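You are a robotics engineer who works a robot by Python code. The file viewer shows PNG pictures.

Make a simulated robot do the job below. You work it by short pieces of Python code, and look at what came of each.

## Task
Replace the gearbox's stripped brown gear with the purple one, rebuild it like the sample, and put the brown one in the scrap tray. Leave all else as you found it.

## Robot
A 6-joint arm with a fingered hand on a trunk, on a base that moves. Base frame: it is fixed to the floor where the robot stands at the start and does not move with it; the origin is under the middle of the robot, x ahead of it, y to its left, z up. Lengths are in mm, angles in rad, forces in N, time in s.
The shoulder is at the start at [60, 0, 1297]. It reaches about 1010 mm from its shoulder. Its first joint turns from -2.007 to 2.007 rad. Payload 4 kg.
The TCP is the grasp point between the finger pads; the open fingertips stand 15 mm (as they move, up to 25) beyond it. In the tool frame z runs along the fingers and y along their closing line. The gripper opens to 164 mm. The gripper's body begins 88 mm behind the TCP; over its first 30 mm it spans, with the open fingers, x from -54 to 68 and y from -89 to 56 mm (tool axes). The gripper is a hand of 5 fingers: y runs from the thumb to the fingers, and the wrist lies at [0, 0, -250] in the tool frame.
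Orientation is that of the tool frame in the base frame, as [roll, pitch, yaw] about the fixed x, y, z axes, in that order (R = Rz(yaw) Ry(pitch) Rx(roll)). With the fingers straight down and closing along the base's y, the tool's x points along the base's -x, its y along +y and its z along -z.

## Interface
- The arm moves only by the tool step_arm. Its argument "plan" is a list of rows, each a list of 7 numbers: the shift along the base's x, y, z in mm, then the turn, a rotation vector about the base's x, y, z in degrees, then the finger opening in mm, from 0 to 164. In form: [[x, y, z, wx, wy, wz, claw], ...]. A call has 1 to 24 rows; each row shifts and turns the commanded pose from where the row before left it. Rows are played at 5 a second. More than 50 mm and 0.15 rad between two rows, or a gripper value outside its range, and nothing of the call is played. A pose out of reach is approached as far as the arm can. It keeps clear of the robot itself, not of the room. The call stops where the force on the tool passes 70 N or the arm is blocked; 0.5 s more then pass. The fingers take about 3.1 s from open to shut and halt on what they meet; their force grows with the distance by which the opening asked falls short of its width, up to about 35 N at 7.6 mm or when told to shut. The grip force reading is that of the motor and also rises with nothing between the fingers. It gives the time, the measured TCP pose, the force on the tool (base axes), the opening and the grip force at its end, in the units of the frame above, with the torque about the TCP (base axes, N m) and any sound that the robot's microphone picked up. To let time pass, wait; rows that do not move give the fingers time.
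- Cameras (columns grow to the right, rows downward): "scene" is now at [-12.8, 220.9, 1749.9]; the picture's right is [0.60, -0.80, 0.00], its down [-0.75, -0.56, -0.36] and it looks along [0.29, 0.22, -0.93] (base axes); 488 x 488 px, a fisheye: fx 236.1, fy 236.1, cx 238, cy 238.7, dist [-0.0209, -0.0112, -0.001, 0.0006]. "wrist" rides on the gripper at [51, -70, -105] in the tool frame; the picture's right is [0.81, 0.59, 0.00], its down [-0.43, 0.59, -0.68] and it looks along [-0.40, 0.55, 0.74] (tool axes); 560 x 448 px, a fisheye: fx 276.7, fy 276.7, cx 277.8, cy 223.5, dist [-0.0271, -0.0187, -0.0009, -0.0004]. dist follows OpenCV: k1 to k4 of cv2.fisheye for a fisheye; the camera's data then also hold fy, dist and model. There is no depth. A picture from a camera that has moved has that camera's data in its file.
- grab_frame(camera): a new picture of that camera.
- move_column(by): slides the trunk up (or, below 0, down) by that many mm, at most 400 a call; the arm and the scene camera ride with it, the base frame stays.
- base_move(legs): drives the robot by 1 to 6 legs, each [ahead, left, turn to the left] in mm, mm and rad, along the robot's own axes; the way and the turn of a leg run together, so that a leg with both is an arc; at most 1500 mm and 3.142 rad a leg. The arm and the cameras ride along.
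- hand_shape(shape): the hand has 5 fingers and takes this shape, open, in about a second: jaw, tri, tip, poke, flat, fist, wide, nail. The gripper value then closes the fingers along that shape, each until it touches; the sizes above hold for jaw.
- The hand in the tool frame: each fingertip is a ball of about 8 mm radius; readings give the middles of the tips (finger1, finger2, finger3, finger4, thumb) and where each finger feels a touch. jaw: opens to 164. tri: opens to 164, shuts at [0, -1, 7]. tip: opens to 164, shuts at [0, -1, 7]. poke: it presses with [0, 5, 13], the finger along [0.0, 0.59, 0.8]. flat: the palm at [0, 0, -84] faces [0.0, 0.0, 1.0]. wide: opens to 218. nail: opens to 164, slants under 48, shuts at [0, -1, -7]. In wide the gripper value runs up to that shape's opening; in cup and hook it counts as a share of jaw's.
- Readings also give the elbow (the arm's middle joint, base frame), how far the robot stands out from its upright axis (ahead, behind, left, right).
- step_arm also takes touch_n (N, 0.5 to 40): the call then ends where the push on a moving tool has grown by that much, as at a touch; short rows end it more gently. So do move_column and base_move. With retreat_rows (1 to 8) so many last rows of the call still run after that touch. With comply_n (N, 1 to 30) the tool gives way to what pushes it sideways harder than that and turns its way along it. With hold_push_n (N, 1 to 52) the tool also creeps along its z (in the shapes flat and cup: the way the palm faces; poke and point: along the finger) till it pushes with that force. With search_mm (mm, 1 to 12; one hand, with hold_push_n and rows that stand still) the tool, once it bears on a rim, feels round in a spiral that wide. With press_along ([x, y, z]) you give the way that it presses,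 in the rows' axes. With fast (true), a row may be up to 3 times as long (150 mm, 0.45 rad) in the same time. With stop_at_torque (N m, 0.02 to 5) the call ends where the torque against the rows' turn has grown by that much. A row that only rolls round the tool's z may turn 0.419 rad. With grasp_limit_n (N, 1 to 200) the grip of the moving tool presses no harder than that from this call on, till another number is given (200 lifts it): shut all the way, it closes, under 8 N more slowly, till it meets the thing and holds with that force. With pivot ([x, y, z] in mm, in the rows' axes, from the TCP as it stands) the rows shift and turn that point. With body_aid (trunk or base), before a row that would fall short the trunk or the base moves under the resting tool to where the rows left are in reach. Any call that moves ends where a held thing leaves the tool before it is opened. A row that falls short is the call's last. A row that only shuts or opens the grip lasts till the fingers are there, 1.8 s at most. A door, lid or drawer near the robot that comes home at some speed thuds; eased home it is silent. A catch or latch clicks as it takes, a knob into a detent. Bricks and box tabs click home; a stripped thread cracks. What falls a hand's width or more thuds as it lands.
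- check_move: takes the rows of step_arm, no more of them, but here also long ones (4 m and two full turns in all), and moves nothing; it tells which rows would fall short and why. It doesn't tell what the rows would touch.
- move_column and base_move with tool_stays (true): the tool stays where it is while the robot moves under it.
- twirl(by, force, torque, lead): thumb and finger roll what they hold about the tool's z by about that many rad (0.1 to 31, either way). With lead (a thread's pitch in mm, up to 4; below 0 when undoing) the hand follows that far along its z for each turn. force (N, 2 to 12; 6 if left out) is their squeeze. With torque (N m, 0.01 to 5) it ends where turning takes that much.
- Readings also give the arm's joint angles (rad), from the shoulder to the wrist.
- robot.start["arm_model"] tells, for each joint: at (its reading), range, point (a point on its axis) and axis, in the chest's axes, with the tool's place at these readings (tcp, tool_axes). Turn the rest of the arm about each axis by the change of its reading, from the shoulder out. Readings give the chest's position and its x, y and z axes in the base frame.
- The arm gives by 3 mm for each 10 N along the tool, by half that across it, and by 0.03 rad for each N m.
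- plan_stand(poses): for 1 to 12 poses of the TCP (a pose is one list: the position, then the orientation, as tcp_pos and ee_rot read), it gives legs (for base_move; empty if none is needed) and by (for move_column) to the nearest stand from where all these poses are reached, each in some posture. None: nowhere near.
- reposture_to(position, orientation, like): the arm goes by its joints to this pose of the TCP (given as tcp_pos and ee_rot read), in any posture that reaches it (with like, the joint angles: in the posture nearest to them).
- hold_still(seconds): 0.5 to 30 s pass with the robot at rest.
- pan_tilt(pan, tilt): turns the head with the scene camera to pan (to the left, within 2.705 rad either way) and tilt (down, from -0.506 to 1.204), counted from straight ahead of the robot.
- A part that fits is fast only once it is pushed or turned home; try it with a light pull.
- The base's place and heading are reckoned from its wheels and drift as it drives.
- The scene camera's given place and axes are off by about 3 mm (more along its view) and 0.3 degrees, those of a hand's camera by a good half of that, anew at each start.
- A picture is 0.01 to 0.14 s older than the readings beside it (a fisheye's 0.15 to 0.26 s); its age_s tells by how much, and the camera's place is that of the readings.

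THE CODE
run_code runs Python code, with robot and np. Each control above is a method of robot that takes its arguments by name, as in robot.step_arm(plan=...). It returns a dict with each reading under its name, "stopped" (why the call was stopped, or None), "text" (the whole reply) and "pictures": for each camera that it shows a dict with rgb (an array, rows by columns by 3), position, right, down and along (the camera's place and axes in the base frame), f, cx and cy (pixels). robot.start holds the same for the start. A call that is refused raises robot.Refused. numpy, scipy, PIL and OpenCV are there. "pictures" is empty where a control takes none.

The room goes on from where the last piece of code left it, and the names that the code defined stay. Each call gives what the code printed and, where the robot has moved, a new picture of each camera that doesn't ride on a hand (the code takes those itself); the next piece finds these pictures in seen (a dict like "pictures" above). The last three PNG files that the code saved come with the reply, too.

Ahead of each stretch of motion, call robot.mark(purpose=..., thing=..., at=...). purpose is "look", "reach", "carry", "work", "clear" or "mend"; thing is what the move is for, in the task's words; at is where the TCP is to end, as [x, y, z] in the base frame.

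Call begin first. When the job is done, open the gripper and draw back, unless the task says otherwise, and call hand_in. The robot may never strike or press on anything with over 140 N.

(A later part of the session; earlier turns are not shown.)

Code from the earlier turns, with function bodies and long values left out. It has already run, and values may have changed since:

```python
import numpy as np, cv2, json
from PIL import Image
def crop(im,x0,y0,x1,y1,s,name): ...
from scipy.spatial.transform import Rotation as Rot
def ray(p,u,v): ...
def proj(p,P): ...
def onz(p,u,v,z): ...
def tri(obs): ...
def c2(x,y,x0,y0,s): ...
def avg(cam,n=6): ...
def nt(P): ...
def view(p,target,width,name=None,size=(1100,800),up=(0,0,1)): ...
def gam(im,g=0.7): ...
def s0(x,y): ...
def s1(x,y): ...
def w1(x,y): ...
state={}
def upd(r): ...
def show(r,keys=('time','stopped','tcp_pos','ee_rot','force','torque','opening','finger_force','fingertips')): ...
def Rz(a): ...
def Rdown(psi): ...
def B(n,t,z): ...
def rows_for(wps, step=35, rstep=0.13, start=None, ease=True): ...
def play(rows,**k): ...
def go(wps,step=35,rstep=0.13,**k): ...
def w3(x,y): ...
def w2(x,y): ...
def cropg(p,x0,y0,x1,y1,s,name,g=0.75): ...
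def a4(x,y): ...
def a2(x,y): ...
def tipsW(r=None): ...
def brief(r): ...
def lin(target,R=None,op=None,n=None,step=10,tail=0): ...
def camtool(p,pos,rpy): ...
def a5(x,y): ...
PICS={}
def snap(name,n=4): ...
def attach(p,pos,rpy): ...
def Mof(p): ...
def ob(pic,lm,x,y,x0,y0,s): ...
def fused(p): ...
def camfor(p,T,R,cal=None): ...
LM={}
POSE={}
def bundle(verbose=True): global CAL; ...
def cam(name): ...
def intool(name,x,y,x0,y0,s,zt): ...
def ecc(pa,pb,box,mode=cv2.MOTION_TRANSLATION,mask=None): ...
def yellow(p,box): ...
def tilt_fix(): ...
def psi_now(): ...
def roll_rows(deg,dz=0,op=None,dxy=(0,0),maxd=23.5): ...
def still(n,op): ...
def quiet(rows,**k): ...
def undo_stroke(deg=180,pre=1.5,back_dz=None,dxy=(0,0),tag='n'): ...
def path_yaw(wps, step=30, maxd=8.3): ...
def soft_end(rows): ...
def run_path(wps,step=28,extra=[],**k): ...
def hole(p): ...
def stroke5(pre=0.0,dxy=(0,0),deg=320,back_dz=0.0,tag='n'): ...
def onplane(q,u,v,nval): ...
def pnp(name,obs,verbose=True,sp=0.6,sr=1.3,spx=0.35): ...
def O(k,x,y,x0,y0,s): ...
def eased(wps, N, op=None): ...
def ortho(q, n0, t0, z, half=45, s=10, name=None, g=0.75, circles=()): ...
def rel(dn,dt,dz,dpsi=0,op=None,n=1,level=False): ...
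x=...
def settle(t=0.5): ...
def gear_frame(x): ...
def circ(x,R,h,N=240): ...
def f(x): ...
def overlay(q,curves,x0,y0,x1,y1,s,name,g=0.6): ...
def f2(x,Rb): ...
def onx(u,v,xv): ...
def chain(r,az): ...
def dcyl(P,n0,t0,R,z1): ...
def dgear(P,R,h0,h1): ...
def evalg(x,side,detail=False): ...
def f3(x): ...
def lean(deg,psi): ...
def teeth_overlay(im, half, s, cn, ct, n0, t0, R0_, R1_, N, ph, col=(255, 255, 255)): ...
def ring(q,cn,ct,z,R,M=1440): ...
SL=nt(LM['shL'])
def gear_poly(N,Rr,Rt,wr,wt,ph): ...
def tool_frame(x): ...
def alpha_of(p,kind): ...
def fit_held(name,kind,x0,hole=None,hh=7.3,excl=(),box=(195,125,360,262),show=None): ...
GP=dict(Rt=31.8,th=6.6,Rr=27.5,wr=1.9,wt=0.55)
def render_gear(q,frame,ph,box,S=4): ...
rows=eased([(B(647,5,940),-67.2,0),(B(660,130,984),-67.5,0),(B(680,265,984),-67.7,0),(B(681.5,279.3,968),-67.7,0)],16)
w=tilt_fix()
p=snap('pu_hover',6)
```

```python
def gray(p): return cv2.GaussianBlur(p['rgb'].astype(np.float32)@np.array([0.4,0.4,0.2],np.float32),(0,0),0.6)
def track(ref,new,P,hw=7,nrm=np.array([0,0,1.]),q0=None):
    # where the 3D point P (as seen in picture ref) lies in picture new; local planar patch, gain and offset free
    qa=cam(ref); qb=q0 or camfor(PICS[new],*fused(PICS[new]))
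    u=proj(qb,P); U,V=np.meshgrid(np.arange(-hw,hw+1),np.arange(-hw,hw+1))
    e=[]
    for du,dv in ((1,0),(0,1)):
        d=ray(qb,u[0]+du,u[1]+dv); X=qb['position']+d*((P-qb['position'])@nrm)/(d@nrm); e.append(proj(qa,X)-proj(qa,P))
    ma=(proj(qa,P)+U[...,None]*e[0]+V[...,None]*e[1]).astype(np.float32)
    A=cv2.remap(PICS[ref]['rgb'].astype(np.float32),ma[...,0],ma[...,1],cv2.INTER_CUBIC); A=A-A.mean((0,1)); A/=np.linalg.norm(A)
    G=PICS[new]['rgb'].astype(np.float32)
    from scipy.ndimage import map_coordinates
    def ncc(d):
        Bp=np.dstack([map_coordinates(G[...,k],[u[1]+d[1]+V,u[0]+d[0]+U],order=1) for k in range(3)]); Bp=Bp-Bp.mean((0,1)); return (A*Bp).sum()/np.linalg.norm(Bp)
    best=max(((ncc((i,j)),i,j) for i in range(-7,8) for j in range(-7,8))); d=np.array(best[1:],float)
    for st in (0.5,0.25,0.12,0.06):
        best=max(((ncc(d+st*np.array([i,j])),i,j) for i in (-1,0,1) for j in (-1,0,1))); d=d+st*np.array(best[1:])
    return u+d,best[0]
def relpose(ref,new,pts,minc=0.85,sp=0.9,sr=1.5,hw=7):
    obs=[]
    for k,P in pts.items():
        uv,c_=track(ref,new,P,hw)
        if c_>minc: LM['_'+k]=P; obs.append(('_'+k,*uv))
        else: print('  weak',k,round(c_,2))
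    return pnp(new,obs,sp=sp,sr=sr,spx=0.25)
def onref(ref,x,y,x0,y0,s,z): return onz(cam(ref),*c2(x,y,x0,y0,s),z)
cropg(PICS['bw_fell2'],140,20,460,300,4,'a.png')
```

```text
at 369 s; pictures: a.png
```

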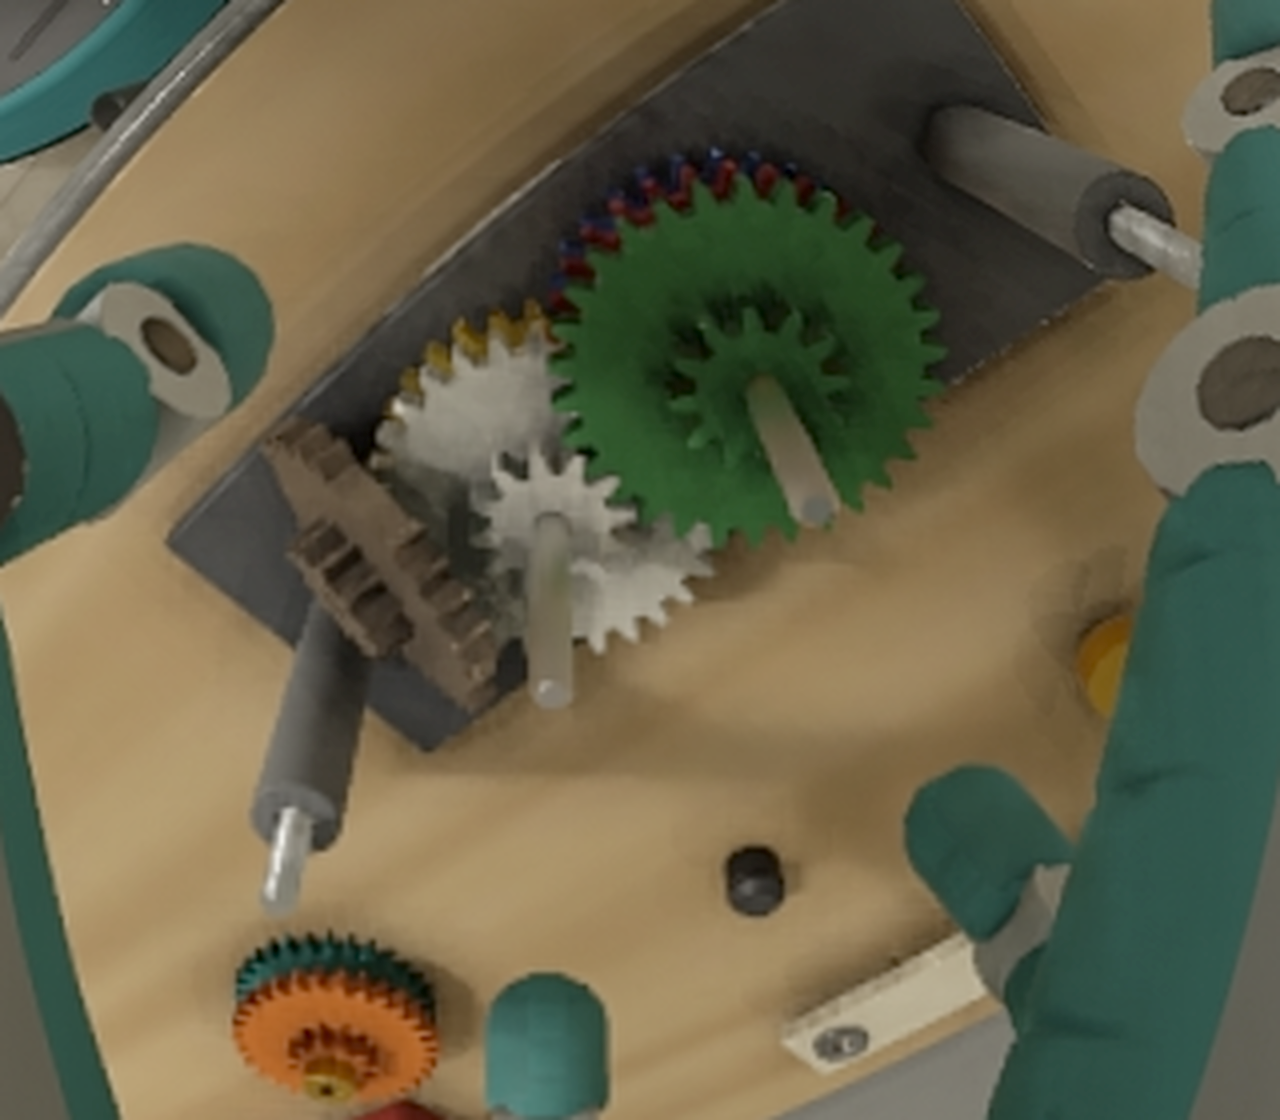

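```python
REF='bw_fell2'
R_=lambda x,y,z: onref(REF,x,y,140,20,4,z)
PTS=dict(shL=R_(817,508,956),studR=R_(279,897,958),post=R_(935,140,872),gteeth=R_(925,355,908),gpin=R_(765,330,915),yel=R_(460,345,888),spacer=R_(326,1085,897),washer=R_(840,1043,878),gtop=R_(720,180,903))
SHR=R_(551,693,955.8); print(nt(SHR),nt(PTS['shL']),nt(PTS['studR']))
T,R=relpose(REF,'pu_hover',PTS)
XP=fit_held('pu_hover','purple',[0,0,-1.5,0,0],hole=np.array(c2(545,792,140,20,4)),hh=7.4,excl=[[(200,130),(300,130),(300,158),(200,158)]],show='b.png')
XP3=np.array([0.27,-0.29,-1.59,1.59,0.65,8.5])
def bore(x,T,R,bias=(1.0,0.3)):
    xx=np.array(x); xx[3:5]-=bias; fr=tool_frame(xx); return nt(T+R@(fr[0]-6.8*fr[3])), nt(R@fr[3])
print('bore',bore(XP,T,R),bore(XP3,T,R),'shaft',nt(SHR))
y=R[:,1]; ps=np.degrees(np.arctan2(-y[0],y[1])); print('world phase',(8.5+ps+64.85)%12)
im=ortho(cam('pu_hover'),SL[0],SL[1],915.4,20,20,g=0.55,circles=[(SL[0],SL[1],13.7),(SL[0],SL[1],3)]); teeth_overlay(im,20,20,SL[0],SL[1],SL[0],SL[1],9,14,12,1); Image.fromarray(im).save('c.png')
```

```text
[681.39 280.04 955.8 ] [680.89 322.57 956.  ] [681.63 223.59 958.  ]
  weak gtop 0.82
pu_hover tcp [682.03 279.32 967.43] corr [ 0.71  0.34 -0.24  1.3  -1.11 -1.19] res [-0.   0.   0.1 -0.4  0.6 -0.2 -0.1  0.1 -0.1 -0.  -0.1  0.3 -0.2  0.1  0.1  0.1]
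pu_hover wheel top [-0.56  0.74 -0.38] tilt [2.38 0.43] phase 8.2 bottom hole [-0.51  0.46  6.41] cost 144.1 [ 0.13 -0.03]
bore (array([682.56, 278.73, 961.02]), array([ 0.03, -0.  ,  1.  ])) (array([681.67, 279.64, 962.22]), array([ 0.01, -0.  ,  1.  ])) shaft [681.39 280.04 955.8 ]
world phase 5.390619343044165
at 369 s; pictures: b.png, c.png
```

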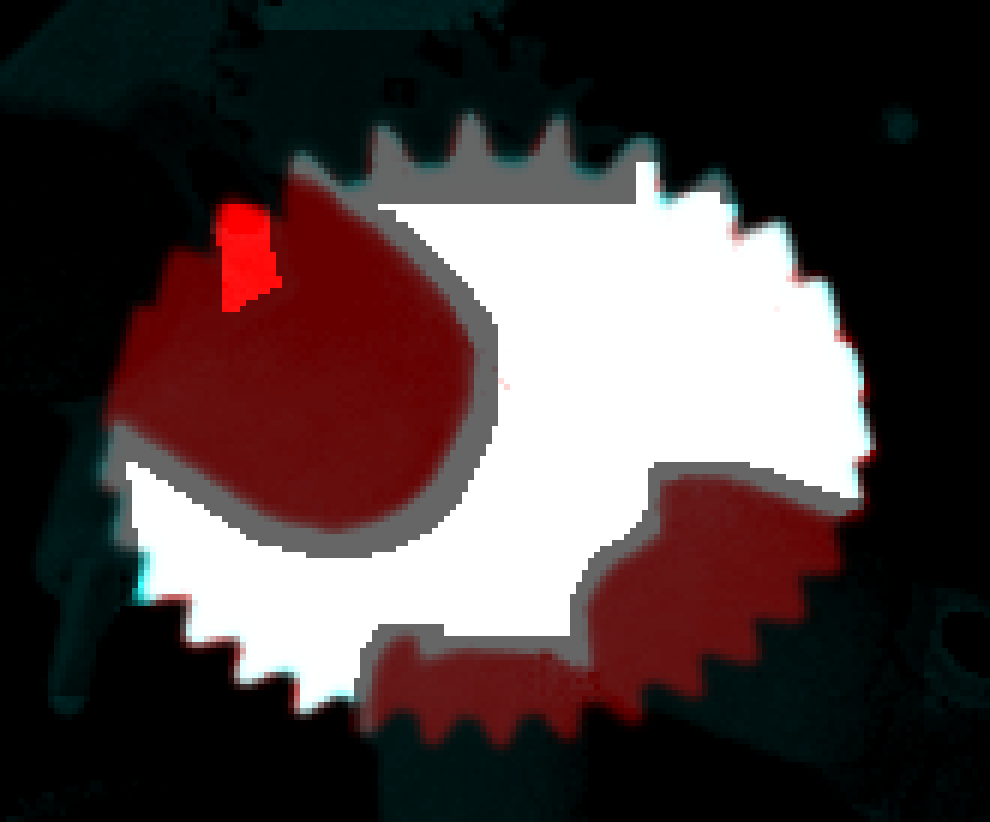

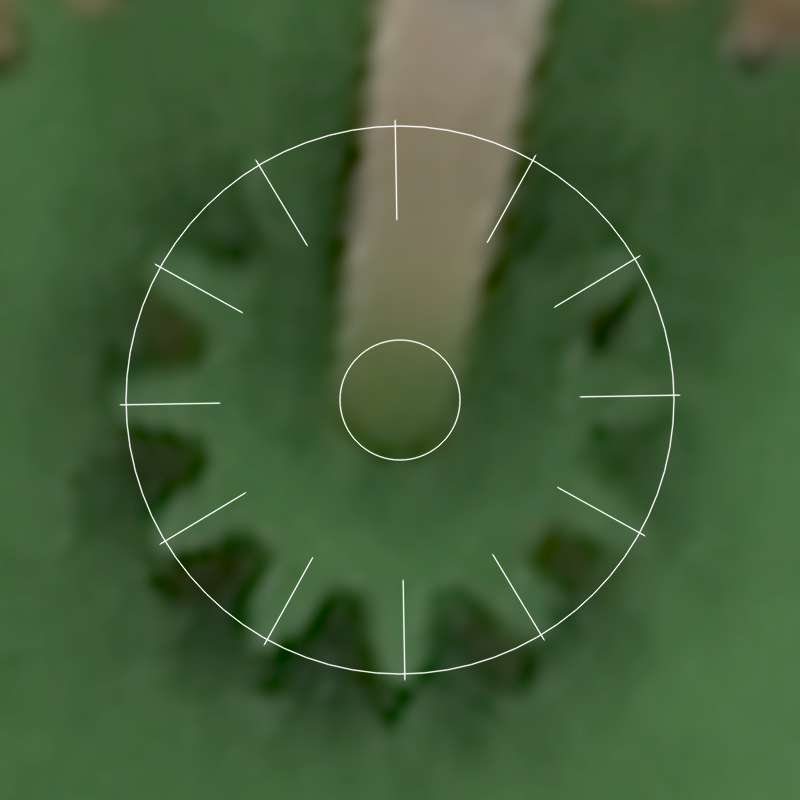

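```python
print(nt(state['pos']), psi_now(), state['open'])
print(list(PICS.keys()))
```

```text
[682.36 279.12 967.4 ] -67.8158250283063 0.0
['W2', 'W4', 'W5', 'W6', 'W7', 'knob_above', 'knob_down', 'knob_down2', 'knob_rel', 'cap_pre', 'W0', 'W1', 'W3', 'cap_grip', 'cap_grip2', 'cap_up', 'cap_down', 'cap_rel', 'nutR_pre', 'nutR_c', 'nutR_t1', 'nutR_t2', 'nutR_s0', 'nutR_s1', 'n_0', 'n_1', 'nutR_up', 'nutR_above', 'nutR_down', 'nutR_rel', 'mid1', 'nutL_pre', 'nutL_grip', 'nutL_1', 'nutL_up', 'nutL_above', 'nutL_down', 'nutL_rel', 'mid2', 'br_pre', 'br_low', 'br_grip', 'br_grip2', 'br_up', 'br_above', 'br_down', 'br_rel', 'teal_above', 'teal_pre', 'teal_grip', 'teal_up', 'teal_down', 'teal_rel', 'or_pre', 'or_grip', 'or_up', 'or_above', 'or_down', 'or_rel', 'bw_pre', 'bw_grip', 'bw_up', 'bw_fell', 'bw_fell2', 'bw_m1', 'bw_m2', 'bw_m3', 'bw_m4', 'bw_tray', 'bw_done', 'pu_above', 'pu_pre', 'pu_grip', 'pu_lift', 'pu_nail0', 'pu_nail1', 'pu_nail2', 'pu_nail3', 'pu_hover']
at 369 s; pictures: none, as the robot has not moved
```

```python
p=snap('pu_hover2',4)
Image.fromarray(cv2.resize(gam(p['rgb'],0.75),None,fx=2,fy=2,interpolation=cv2.INTER_LANCZOS4)).save('a.png')
cropg(p,190,120,370,280,6,'b.png')
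```

```text
at 369 s; pictures: a.png, b.png
```

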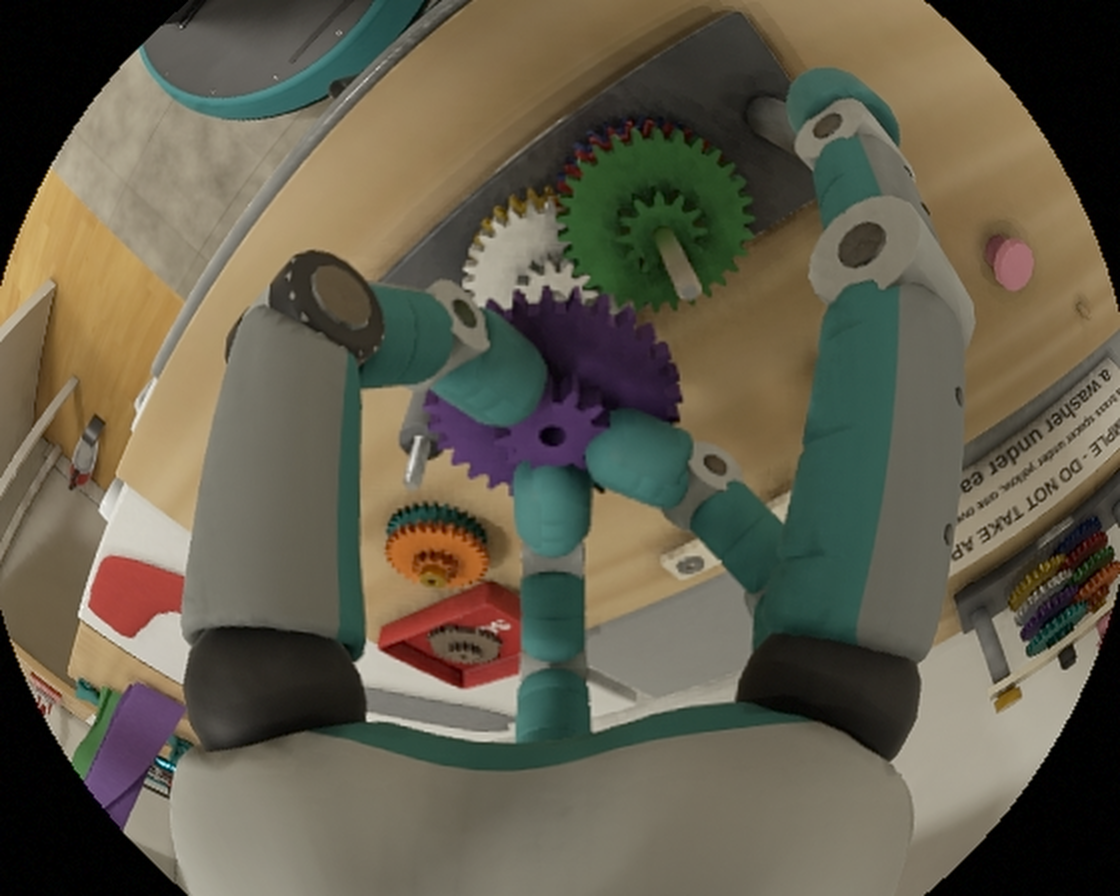

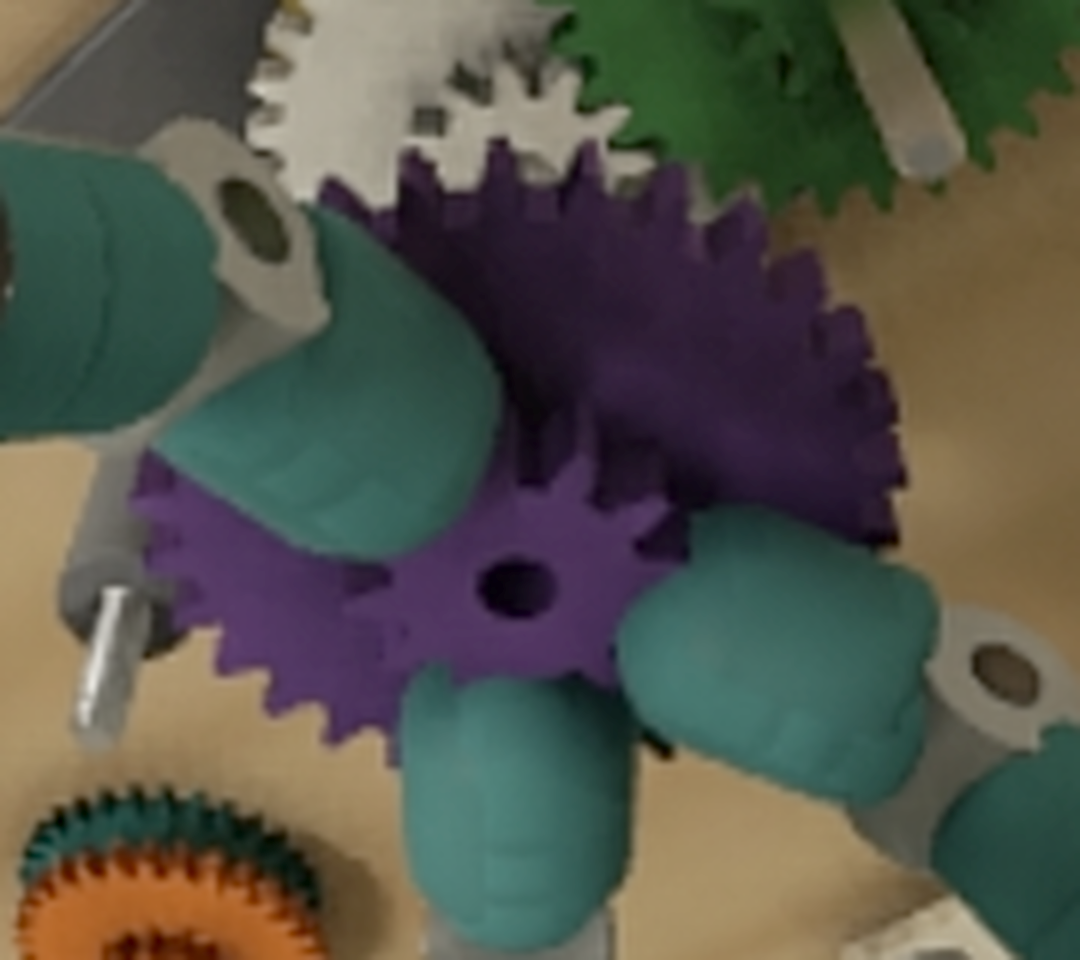

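```python
print(tipsW()); print(state['r']['text'])
print(relpose(REF,'pu_hover2',PTS))
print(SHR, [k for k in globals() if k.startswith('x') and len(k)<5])
```

```text
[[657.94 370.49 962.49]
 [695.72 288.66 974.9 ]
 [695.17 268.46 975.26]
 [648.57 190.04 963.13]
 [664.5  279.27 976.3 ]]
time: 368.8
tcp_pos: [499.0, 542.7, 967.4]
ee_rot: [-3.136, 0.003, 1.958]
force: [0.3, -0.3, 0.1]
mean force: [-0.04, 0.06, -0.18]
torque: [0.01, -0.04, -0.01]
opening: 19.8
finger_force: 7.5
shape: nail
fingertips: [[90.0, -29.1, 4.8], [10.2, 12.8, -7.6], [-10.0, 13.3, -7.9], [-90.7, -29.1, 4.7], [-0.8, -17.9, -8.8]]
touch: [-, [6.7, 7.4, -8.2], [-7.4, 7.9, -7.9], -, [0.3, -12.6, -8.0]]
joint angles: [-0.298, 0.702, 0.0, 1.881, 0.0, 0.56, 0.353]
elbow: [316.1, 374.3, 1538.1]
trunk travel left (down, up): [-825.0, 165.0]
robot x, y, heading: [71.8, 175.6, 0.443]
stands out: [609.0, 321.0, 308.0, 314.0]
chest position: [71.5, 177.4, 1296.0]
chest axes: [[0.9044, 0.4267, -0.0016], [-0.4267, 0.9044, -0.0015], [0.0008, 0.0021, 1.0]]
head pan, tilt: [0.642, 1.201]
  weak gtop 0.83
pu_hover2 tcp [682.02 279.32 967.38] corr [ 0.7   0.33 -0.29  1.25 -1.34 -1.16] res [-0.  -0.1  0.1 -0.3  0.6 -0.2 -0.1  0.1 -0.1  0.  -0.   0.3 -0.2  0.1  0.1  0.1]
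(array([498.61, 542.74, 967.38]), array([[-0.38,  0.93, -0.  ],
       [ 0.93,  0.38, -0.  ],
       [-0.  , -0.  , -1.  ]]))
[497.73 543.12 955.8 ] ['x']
at 369 s; pictures: none, as the robot has not moved
```

```python
robot.mark(purpose='carry',thing='purple gear',at=[float(v) for v in B(681.6,279.8,914.5)])
rows=rel(-0.3,0.45,-3,op=0)+rel(0,0,-10,op=0,n=5)+rel(0,0,-8,op=0,n=2)
r=play(rows,touch_n=3)
settle()
p=snap('pu_in1',3); cropg(p,190,120,370,280,6,'b.png')
print(nt(state['pos']),state['r']['mean force'])
```

```text
time: 371.4 | tcp_pos: [498.7, 541.8, 947.2] | ee_rot: [-3.136, 0.003, 1.958] | force: [-1.2, 1.1, 0.2] | torque: [0.0, -0.01, -0.01] | opening: 20.0 | finger_force: 6.6 | fingertips: [[89.4, -29.1, 4.3], [10.2, 12.8, -7.6], [-10.0, 13.3, -7.9], [-90.7, -29.1, 4.7], [-0.8, -17.9, -8.8]] | touch: [-, [7.9, 9.1, -7.4], [-6.0, 7.1, -8.0], -, [0.4, -12.3, -8.1]]
   nt [681.71 278.43 947.2 ] dR [-0.29  0.22 -2.82]
[681.57 278.38 947.2 ] [-1.08, 1.31, 0.06]
at 372 s; pictures: scene, b.png
```

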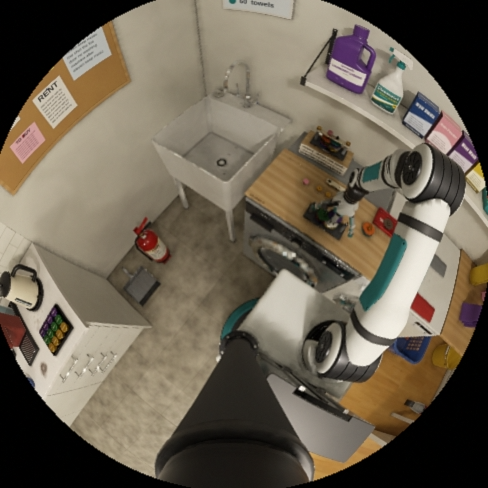

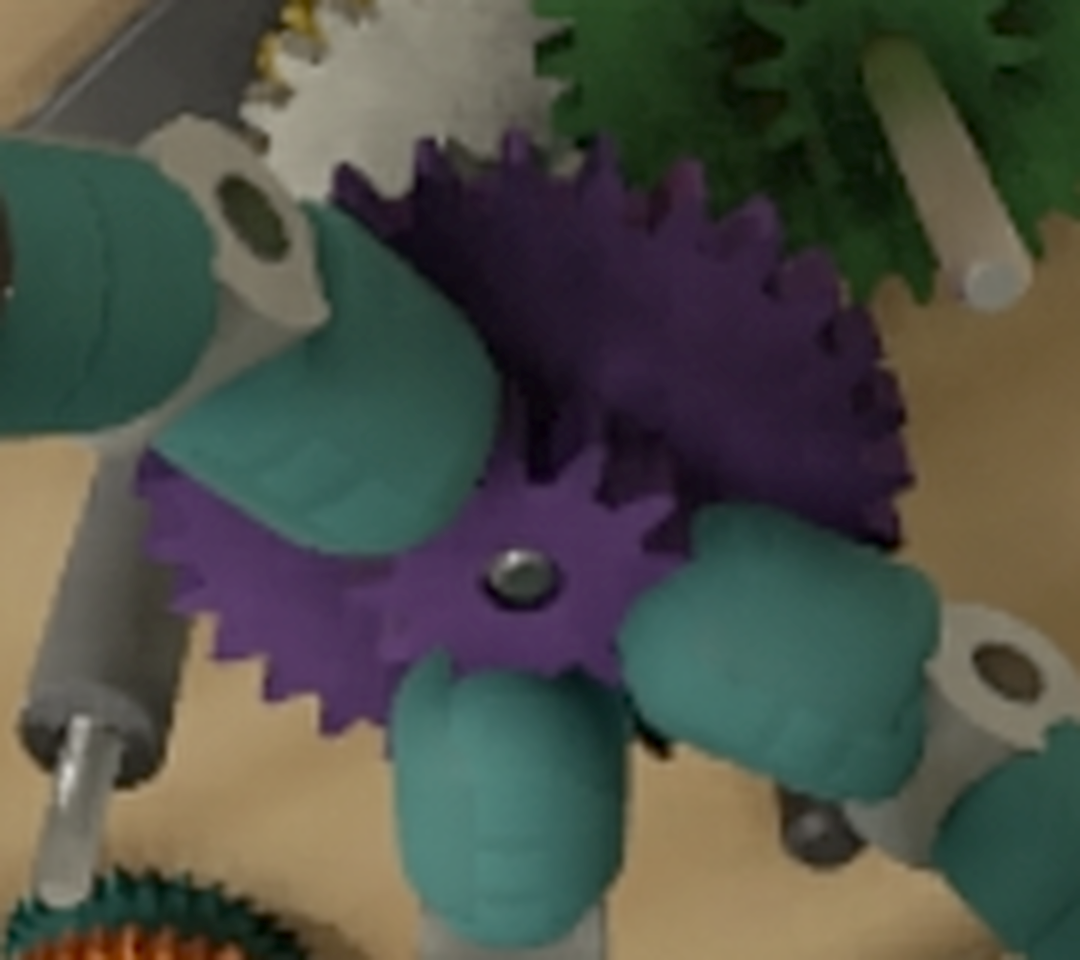

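```python
print(x)
T,R=relpose(REF,'pu_in1',PTS)
x1=fit_held('pu_in1','purple',x,hole=np.array(c2(521,578,190,120,6)),hh=7.4,show='a.png')
print(bore(x1,T,R))
x0_=fit_held('pu_hover2','purple',x,hole=np.array(c2(516,588,190,120,6)),hh=7.4)
print(bore(x0_,*POSE['pu_hover2']))
import inspect; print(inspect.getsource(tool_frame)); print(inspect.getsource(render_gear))
for nm in ('pu_hover2','pu_in1'):
    R=POSE[nm][1]; y=R[:,1]; print(nm,np.degrees(np.arctan2(-y[0],y[1])))
```

```text
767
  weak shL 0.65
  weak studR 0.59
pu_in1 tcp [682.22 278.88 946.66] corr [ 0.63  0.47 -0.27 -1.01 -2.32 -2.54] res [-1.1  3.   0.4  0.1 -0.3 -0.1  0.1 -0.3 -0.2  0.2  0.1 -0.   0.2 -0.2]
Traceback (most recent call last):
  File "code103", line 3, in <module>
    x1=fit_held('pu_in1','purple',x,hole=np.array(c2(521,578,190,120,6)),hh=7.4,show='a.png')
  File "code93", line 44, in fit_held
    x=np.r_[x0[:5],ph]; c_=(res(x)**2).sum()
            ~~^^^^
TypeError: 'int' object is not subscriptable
at 372 s; pictures: none, as the robot has not moved
```

```python
xs=np.array([0,0,-1.5,0,0,0])
x1=fit_held('pu_in1','purple',xs,hole=np.array(c2(521,578,190,120,6)),hh=7.4,show='a.png')
print(bore(x1,T,R))
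x0_=fit_held('pu_hover2','purple',xs,hole=np.array(c2(516,588,190,120,6)),hh=7.4)
print(bore(x0_,*POSE['pu_hover2']))
for nm in ('pu_hover2','pu_in1'):
    R=POSE[nm][1]; y=R[:,1]; print(nm,np.degrees(np.arctan2(-y[0],y[1])))
im=ortho(cam('pu_in1'),681.6,300,915.4,half=45,s=10)
im2=ortho(cam('pu_in1'),681.6,300,946.66+1.5,half=45,s=10)
Image.fromarray(np.hstack([im,im2])).save('b.png')
```

```text
pu_in1 wheel top [ 0.22  0.23 -0.23] tilt [1.27 0.18] phase 6.8 bottom hole [0.24 0.08 6.57] cost 202.7 [ 0.17 -0.13]
(array([682.41, 279.05, 940.09]), array([0.01, 0.01, 1.  ]))
pu_hover2 wheel top [-0.47  0.55 -0.57] tilt [1.45 0.29] phase 8.1 bottom hole [-0.43  0.38  6.23] cost 171.7 [ 0.22 -0.23]
(array([682.47, 278.81, 961.15]), array([0.01, 0.  , 1.  ]))
pu_hover2 -67.95723941652538
pu_in1 -67.9795492621444
at 372 s; pictures: a.png, b.png
```

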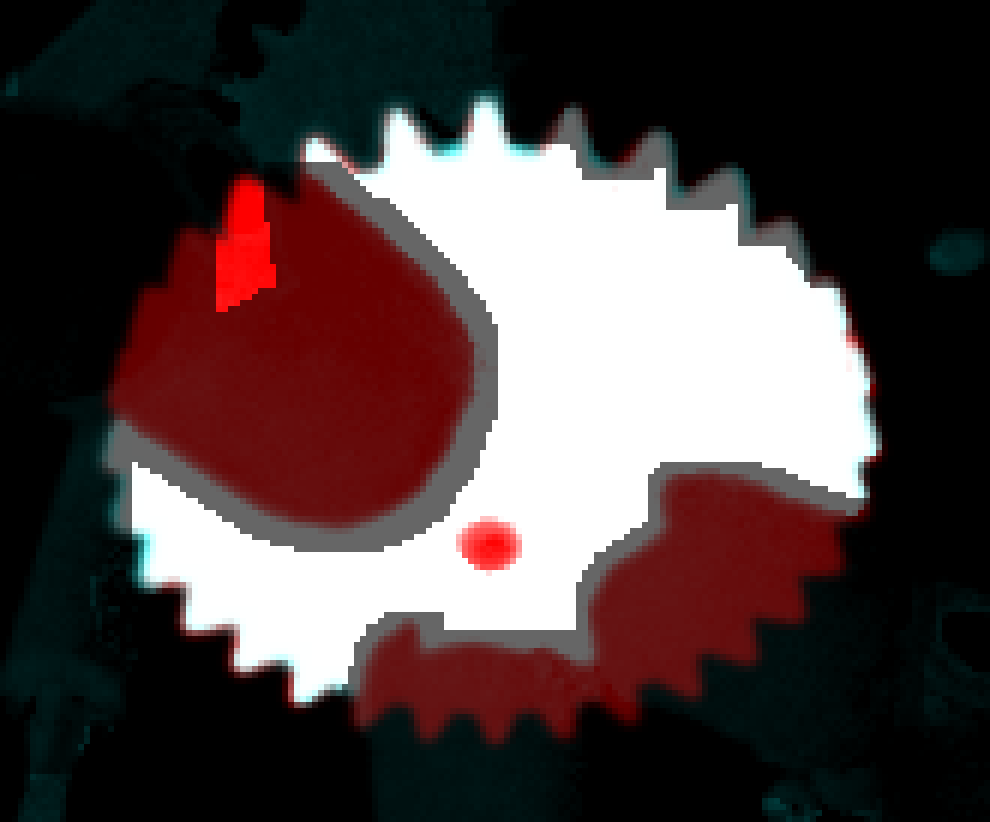

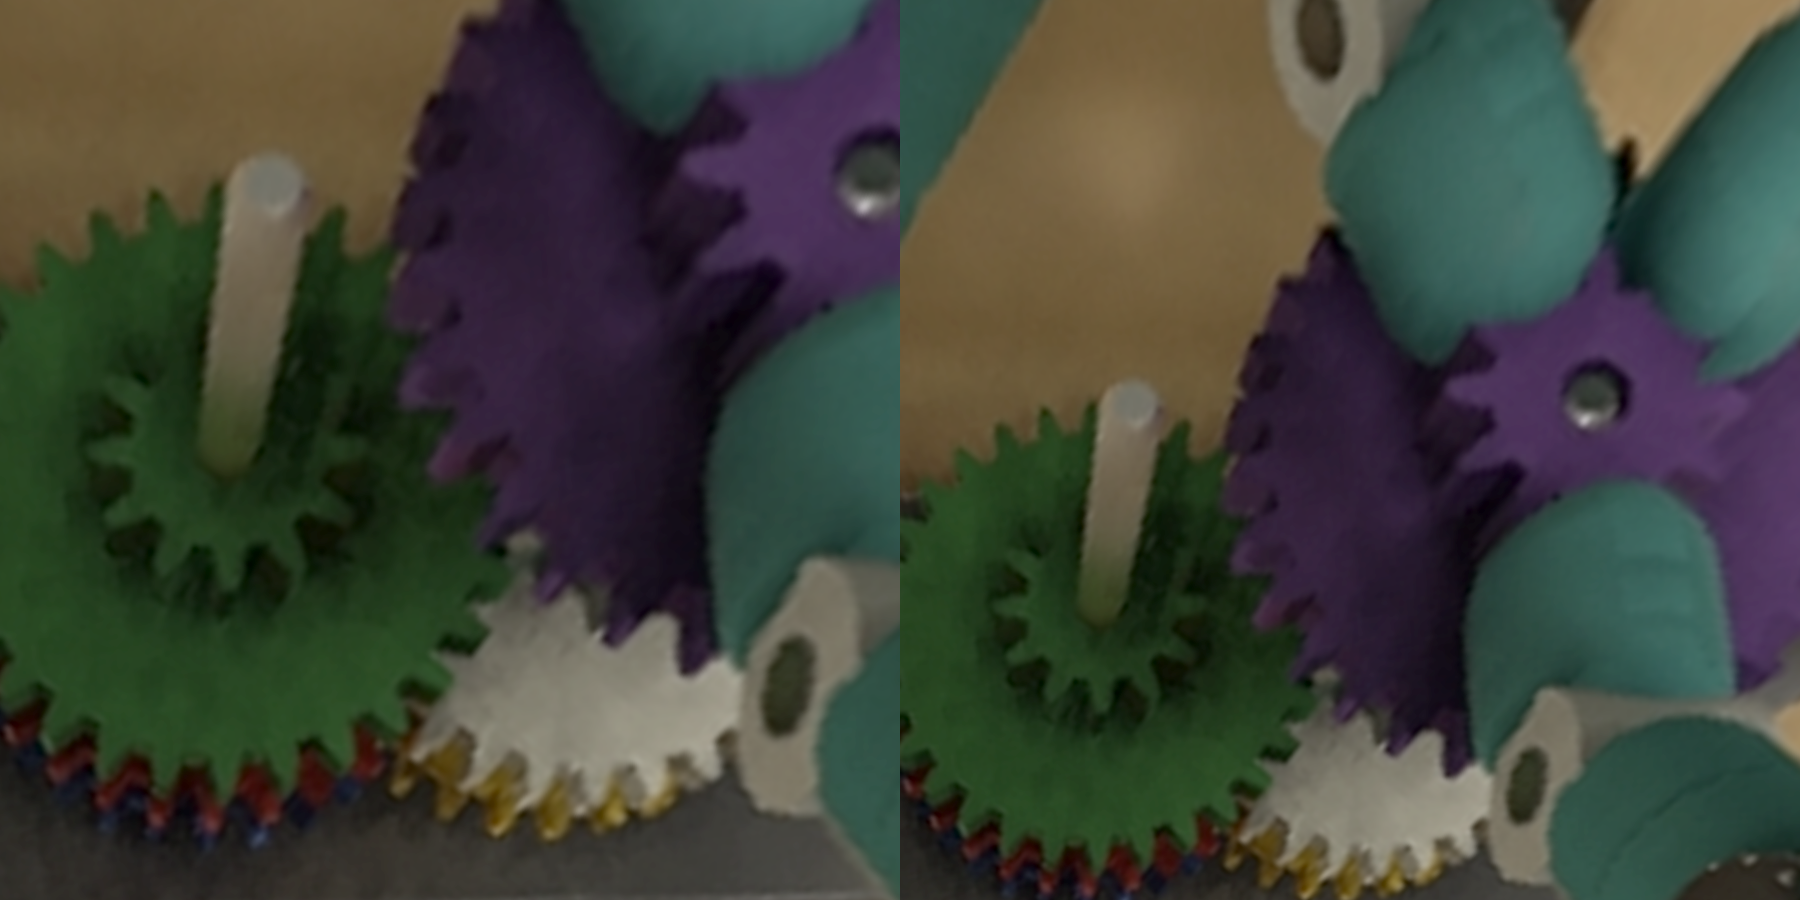

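```python
rows=rel(-0.2,0.6,-12,dpsi=1.3,op=0,n=2)+rel(0,0,-10,op=0,n=2)+rel(0,0,-14,op=0,n=7)
r=play(rows,touch_n=3)
settle()
p=snap('pu_in2',3); cropg(p,190,110,390,280,6,'b.png')
print(nt(state['pos']),psi_now(),nt(np.array(state['r']['mean force'])))
```

```text
time: 374.7 | tcp_pos: [500.1, 542.6, 913.7] | ee_rot: [-3.139, 0.002, 1.982] | force: [-0.8, -0.4, 0.1] | torque: [-0.03, 0.01, -0.02] | opening: 18.8 | finger_force: 7.2 | fingertips: [[89.4, -29.1, 4.3], [9.7, 13.2, -7.6], [-9.2, 12.4, -7.8], [-90.7, -29.1, 4.7], [-0.3, -17.9, -8.6]] | touch: [-, [8.6, 8.4, -1.2], [-7.6, 7.4, -1.2], -, [0.6, -11.3, -2.8]] | stopped in row 11: the force on the tool changed by as much as was asked; the commanded pose now lies on the row's line, as far along as the tool got
   nt [683.32 278.56 913.7 ] dR [-0.17  0.09 -1.44]
[683.41 278.52 913.8 ] -66.44006210175533 [-0.16 -0.01  0.57]
at 375 s; pictures: scene, b.png
```

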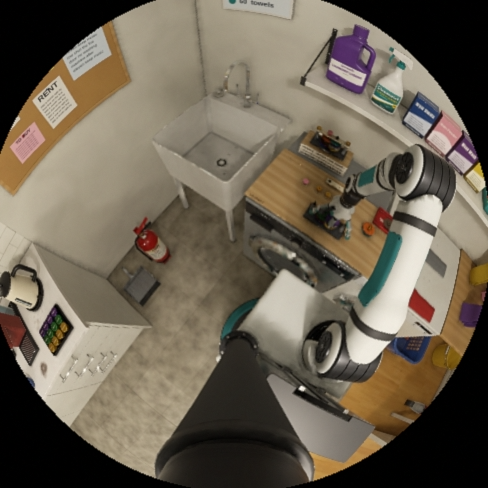

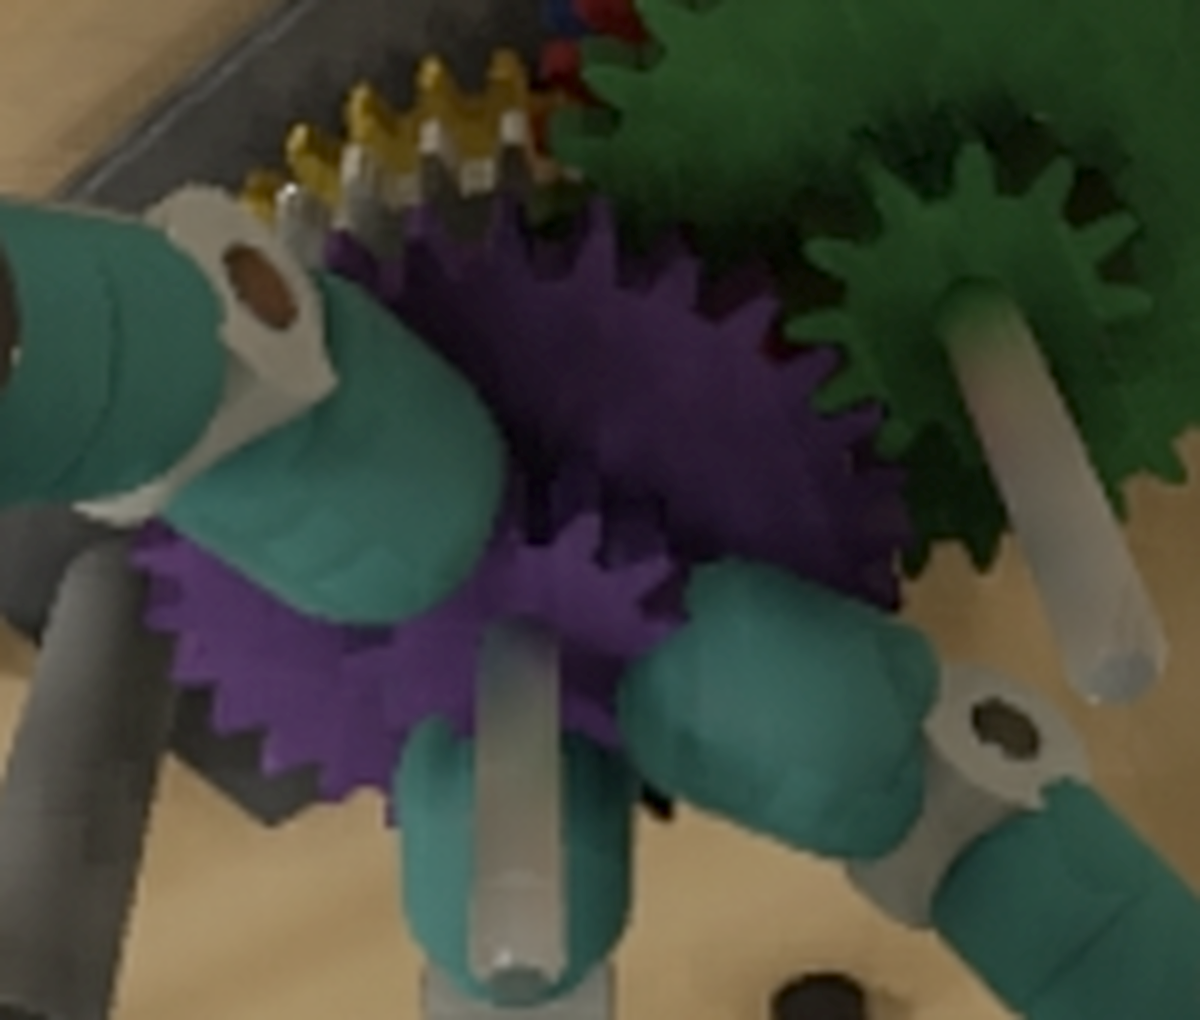

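```python
robot.mark(purpose='clear',thing='purple gear',at=[float(v) for v in B(683,278,982)])
rows=[[0,0,0,0,0,0,28],[0,0,0,0,0,0,35]]+rel(0,0,6,op=35)+rel(0,0,44,op=35,n=2)+rel(0,0,18,op=35)
r=play(rows)
settle()
p=snap('pu_done',4); cropg(p,170,60,410,280,5,'b.png')
print(nt(state['pos']),psi_now())
T,R=relpose(REF,'pu_done',PTS)
ims=[ortho(cam('pu_done'),681.6,300,z,half=45,s=10,circles=[(681.4,280.0,13.7),(681.4,322.05,13.7),(681.4,280,32)]) for z in (915.4,922.7)]
Image.fromarray(np.hstack(ims)).save('a.png')
```

```text
time: 377.9 | tcp_pos: [498.0, 544.5, 984.0] | ee_rot: [-3.139, 0.002, 1.982] | force: [0.1, 0.4, -0.2] | torque: [-0.01, 0.02, 0.04] | opening: 34.6 | finger_force: 0.1 | fingertips: [[111.3, -36.4, -9.0], [14.9, 19.8, -6.8], [-15.2, 21.8, -8.1], [-109.9, -35.5, -7.4], [-0.1, -24.7, -6.7]]
   nt [682.22 281.17 984.  ] dR [-0.17  0.09 -1.44]
[682.45 281.18 983.7 ] -66.44006210175533
  weak shL 0.77
  weak studR 0.79
  weak gtop 0.8
pu_done tcp [681.76 279.99 984.56] corr [ 0.03 -1.06  0.36  0.68  0.03 -0.14] res [ 1.  -0.1 -0.2  0.  -0.2 -0.4  0.1  0.9 -0.  -0.1 -0.1  0. ]
at 378 s; pictures: scene, b.png, a.png
```

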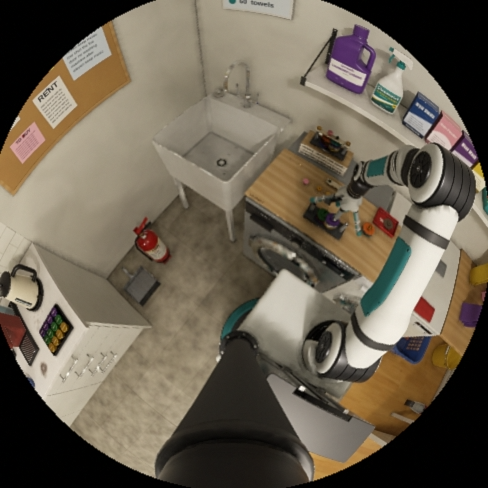

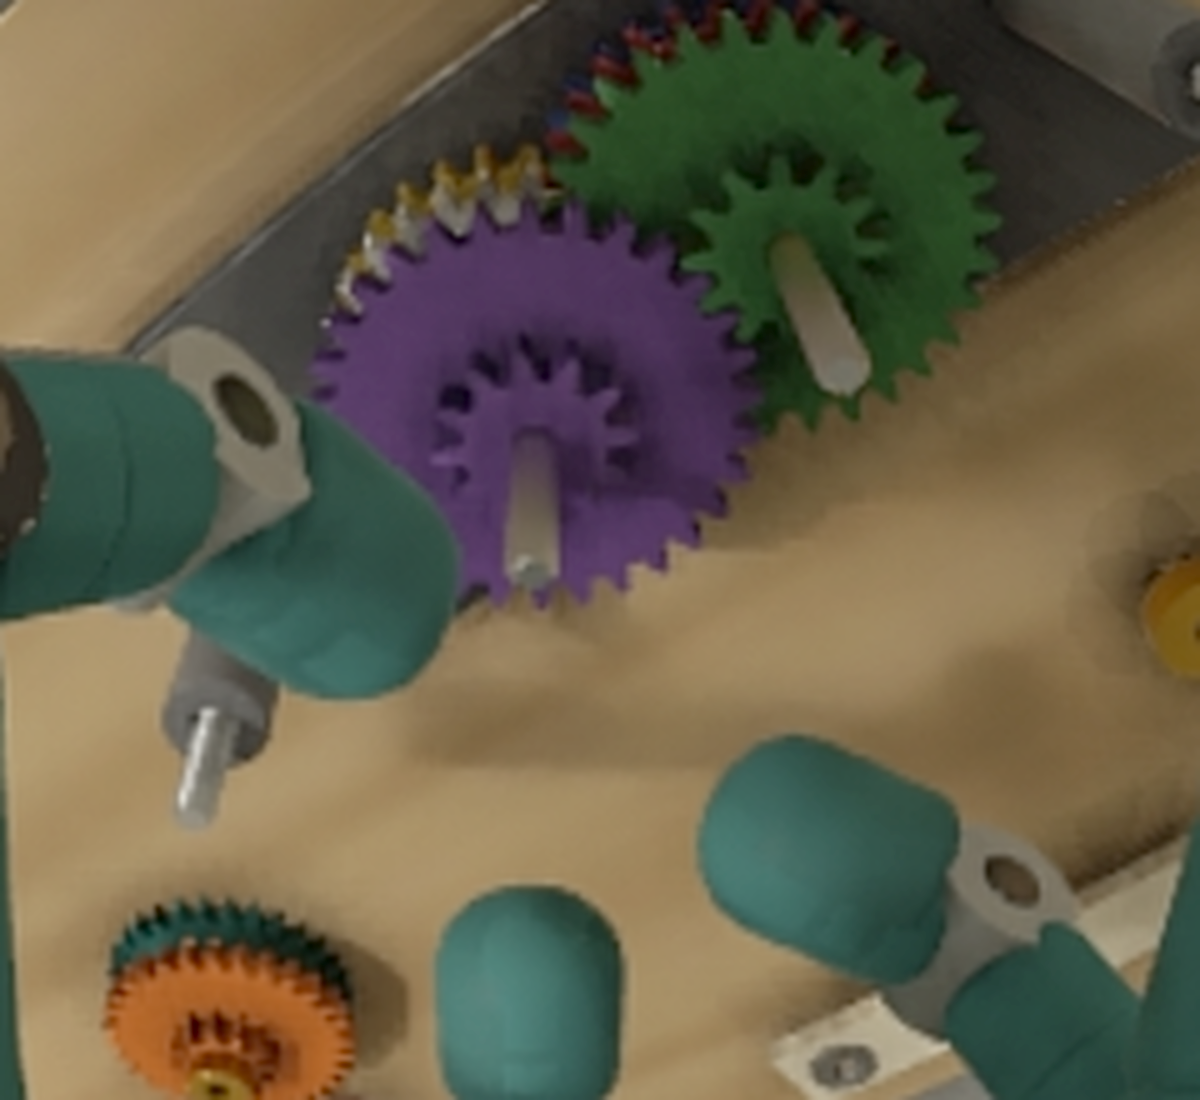

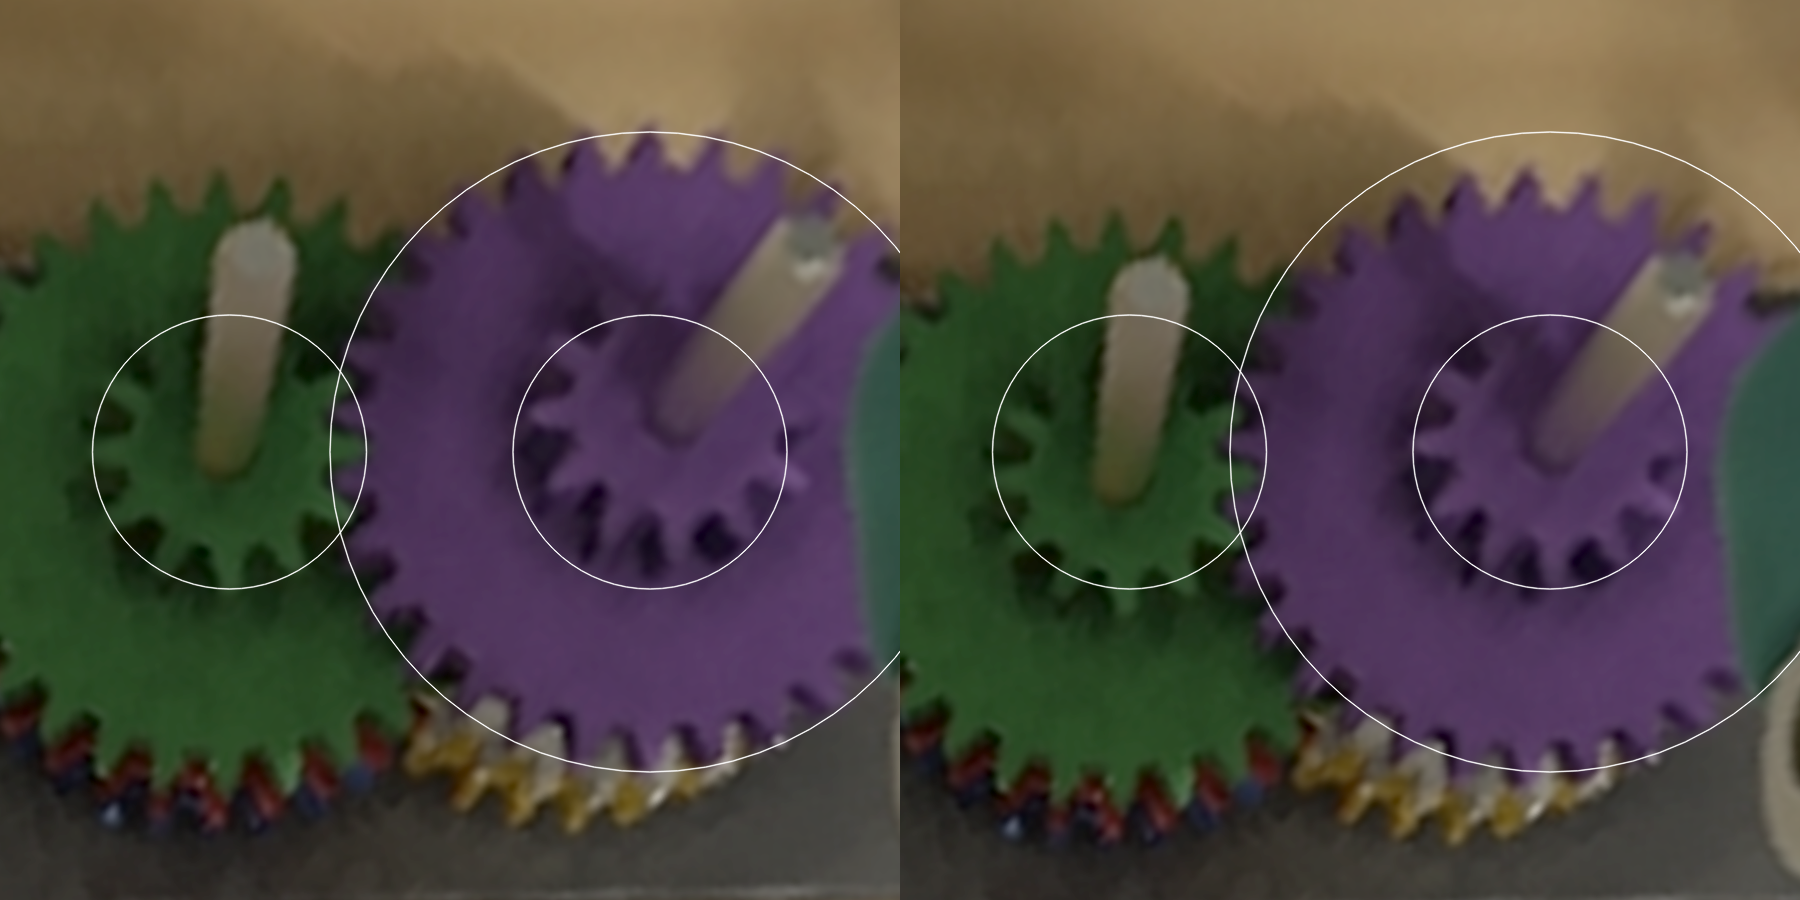

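```python
q=cam('or_rel'); print(nt(PICS['or_rel']['tcp']))
ims=[ortho(q,776.8,109,z,half=40,s=7,circles=[(776.8,109,r_)]) for z,r_ in ((883.0,32),(890.4,13.7),(897.7,6))]
Image.fromarray(np.hstack(ims)).save('a.png')
for nm in ('pu_pre','pu_nail0','pu_nail1','pu_nail2','pu_nail3'):
    print(nm,nt(PICS[nm]['tcp']),PICS[nm]['r']['opening'],PICS[nm]['r']['fingertips'])
cropg(PICS['pu_nail0'],170,100,390,300,5,'b.png')
```

```text
[776.58 107.82 913.  ]
pu_pre [646.1   -5.13 878.4 ] 72.4 [[110.5, -34.8, -8.0], [25.7, 36.8, 7.0], [-26.5, 35.5, 7.2], [-112.8, -35.9, -10.7], [-0.6, -43.9, 6.7]]
pu_nail0 [646.47  -5.52 895.8 ] 40.3 [[113.1, -37.1, -10.9], [17.1, 23.4, -6.9], [-16.8, 23.7, -7.2], [-113.0, -37.5, -11.3], [-0.1, -29.1, -6.4]]
pu_nail1 [646.82  -7.12 868.  ] 34.4 [[112.9, -36.9, -11.5], [15.7, 21.3, -7.9], [-15.0, 20.3, -7.6], [-112.3, -36.7, -9.5], [-0.6, -26.3, -7.0]]
pu_nail2 [645.97  -5.17 869.  ] 19.9 [[98.1, -31.9, 0.3], [10.2, 12.8, -7.6], [-10.0, 13.3, -7.9], [-92.2, -29.9, 2.7], [-0.8, -17.9, -8.8]]
pu_nail3 [646.11  -5.57 881.1 ] 19.9 [[90.0, -29.1, 4.8], [10.2, 12.8, -7.6], [-10.0, 13.3, -7.9], [-90.7, -29.1, 4.7], [-0.8, -17.9, -8.8]]
at 378 s; pictures: a.png, b.png
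```

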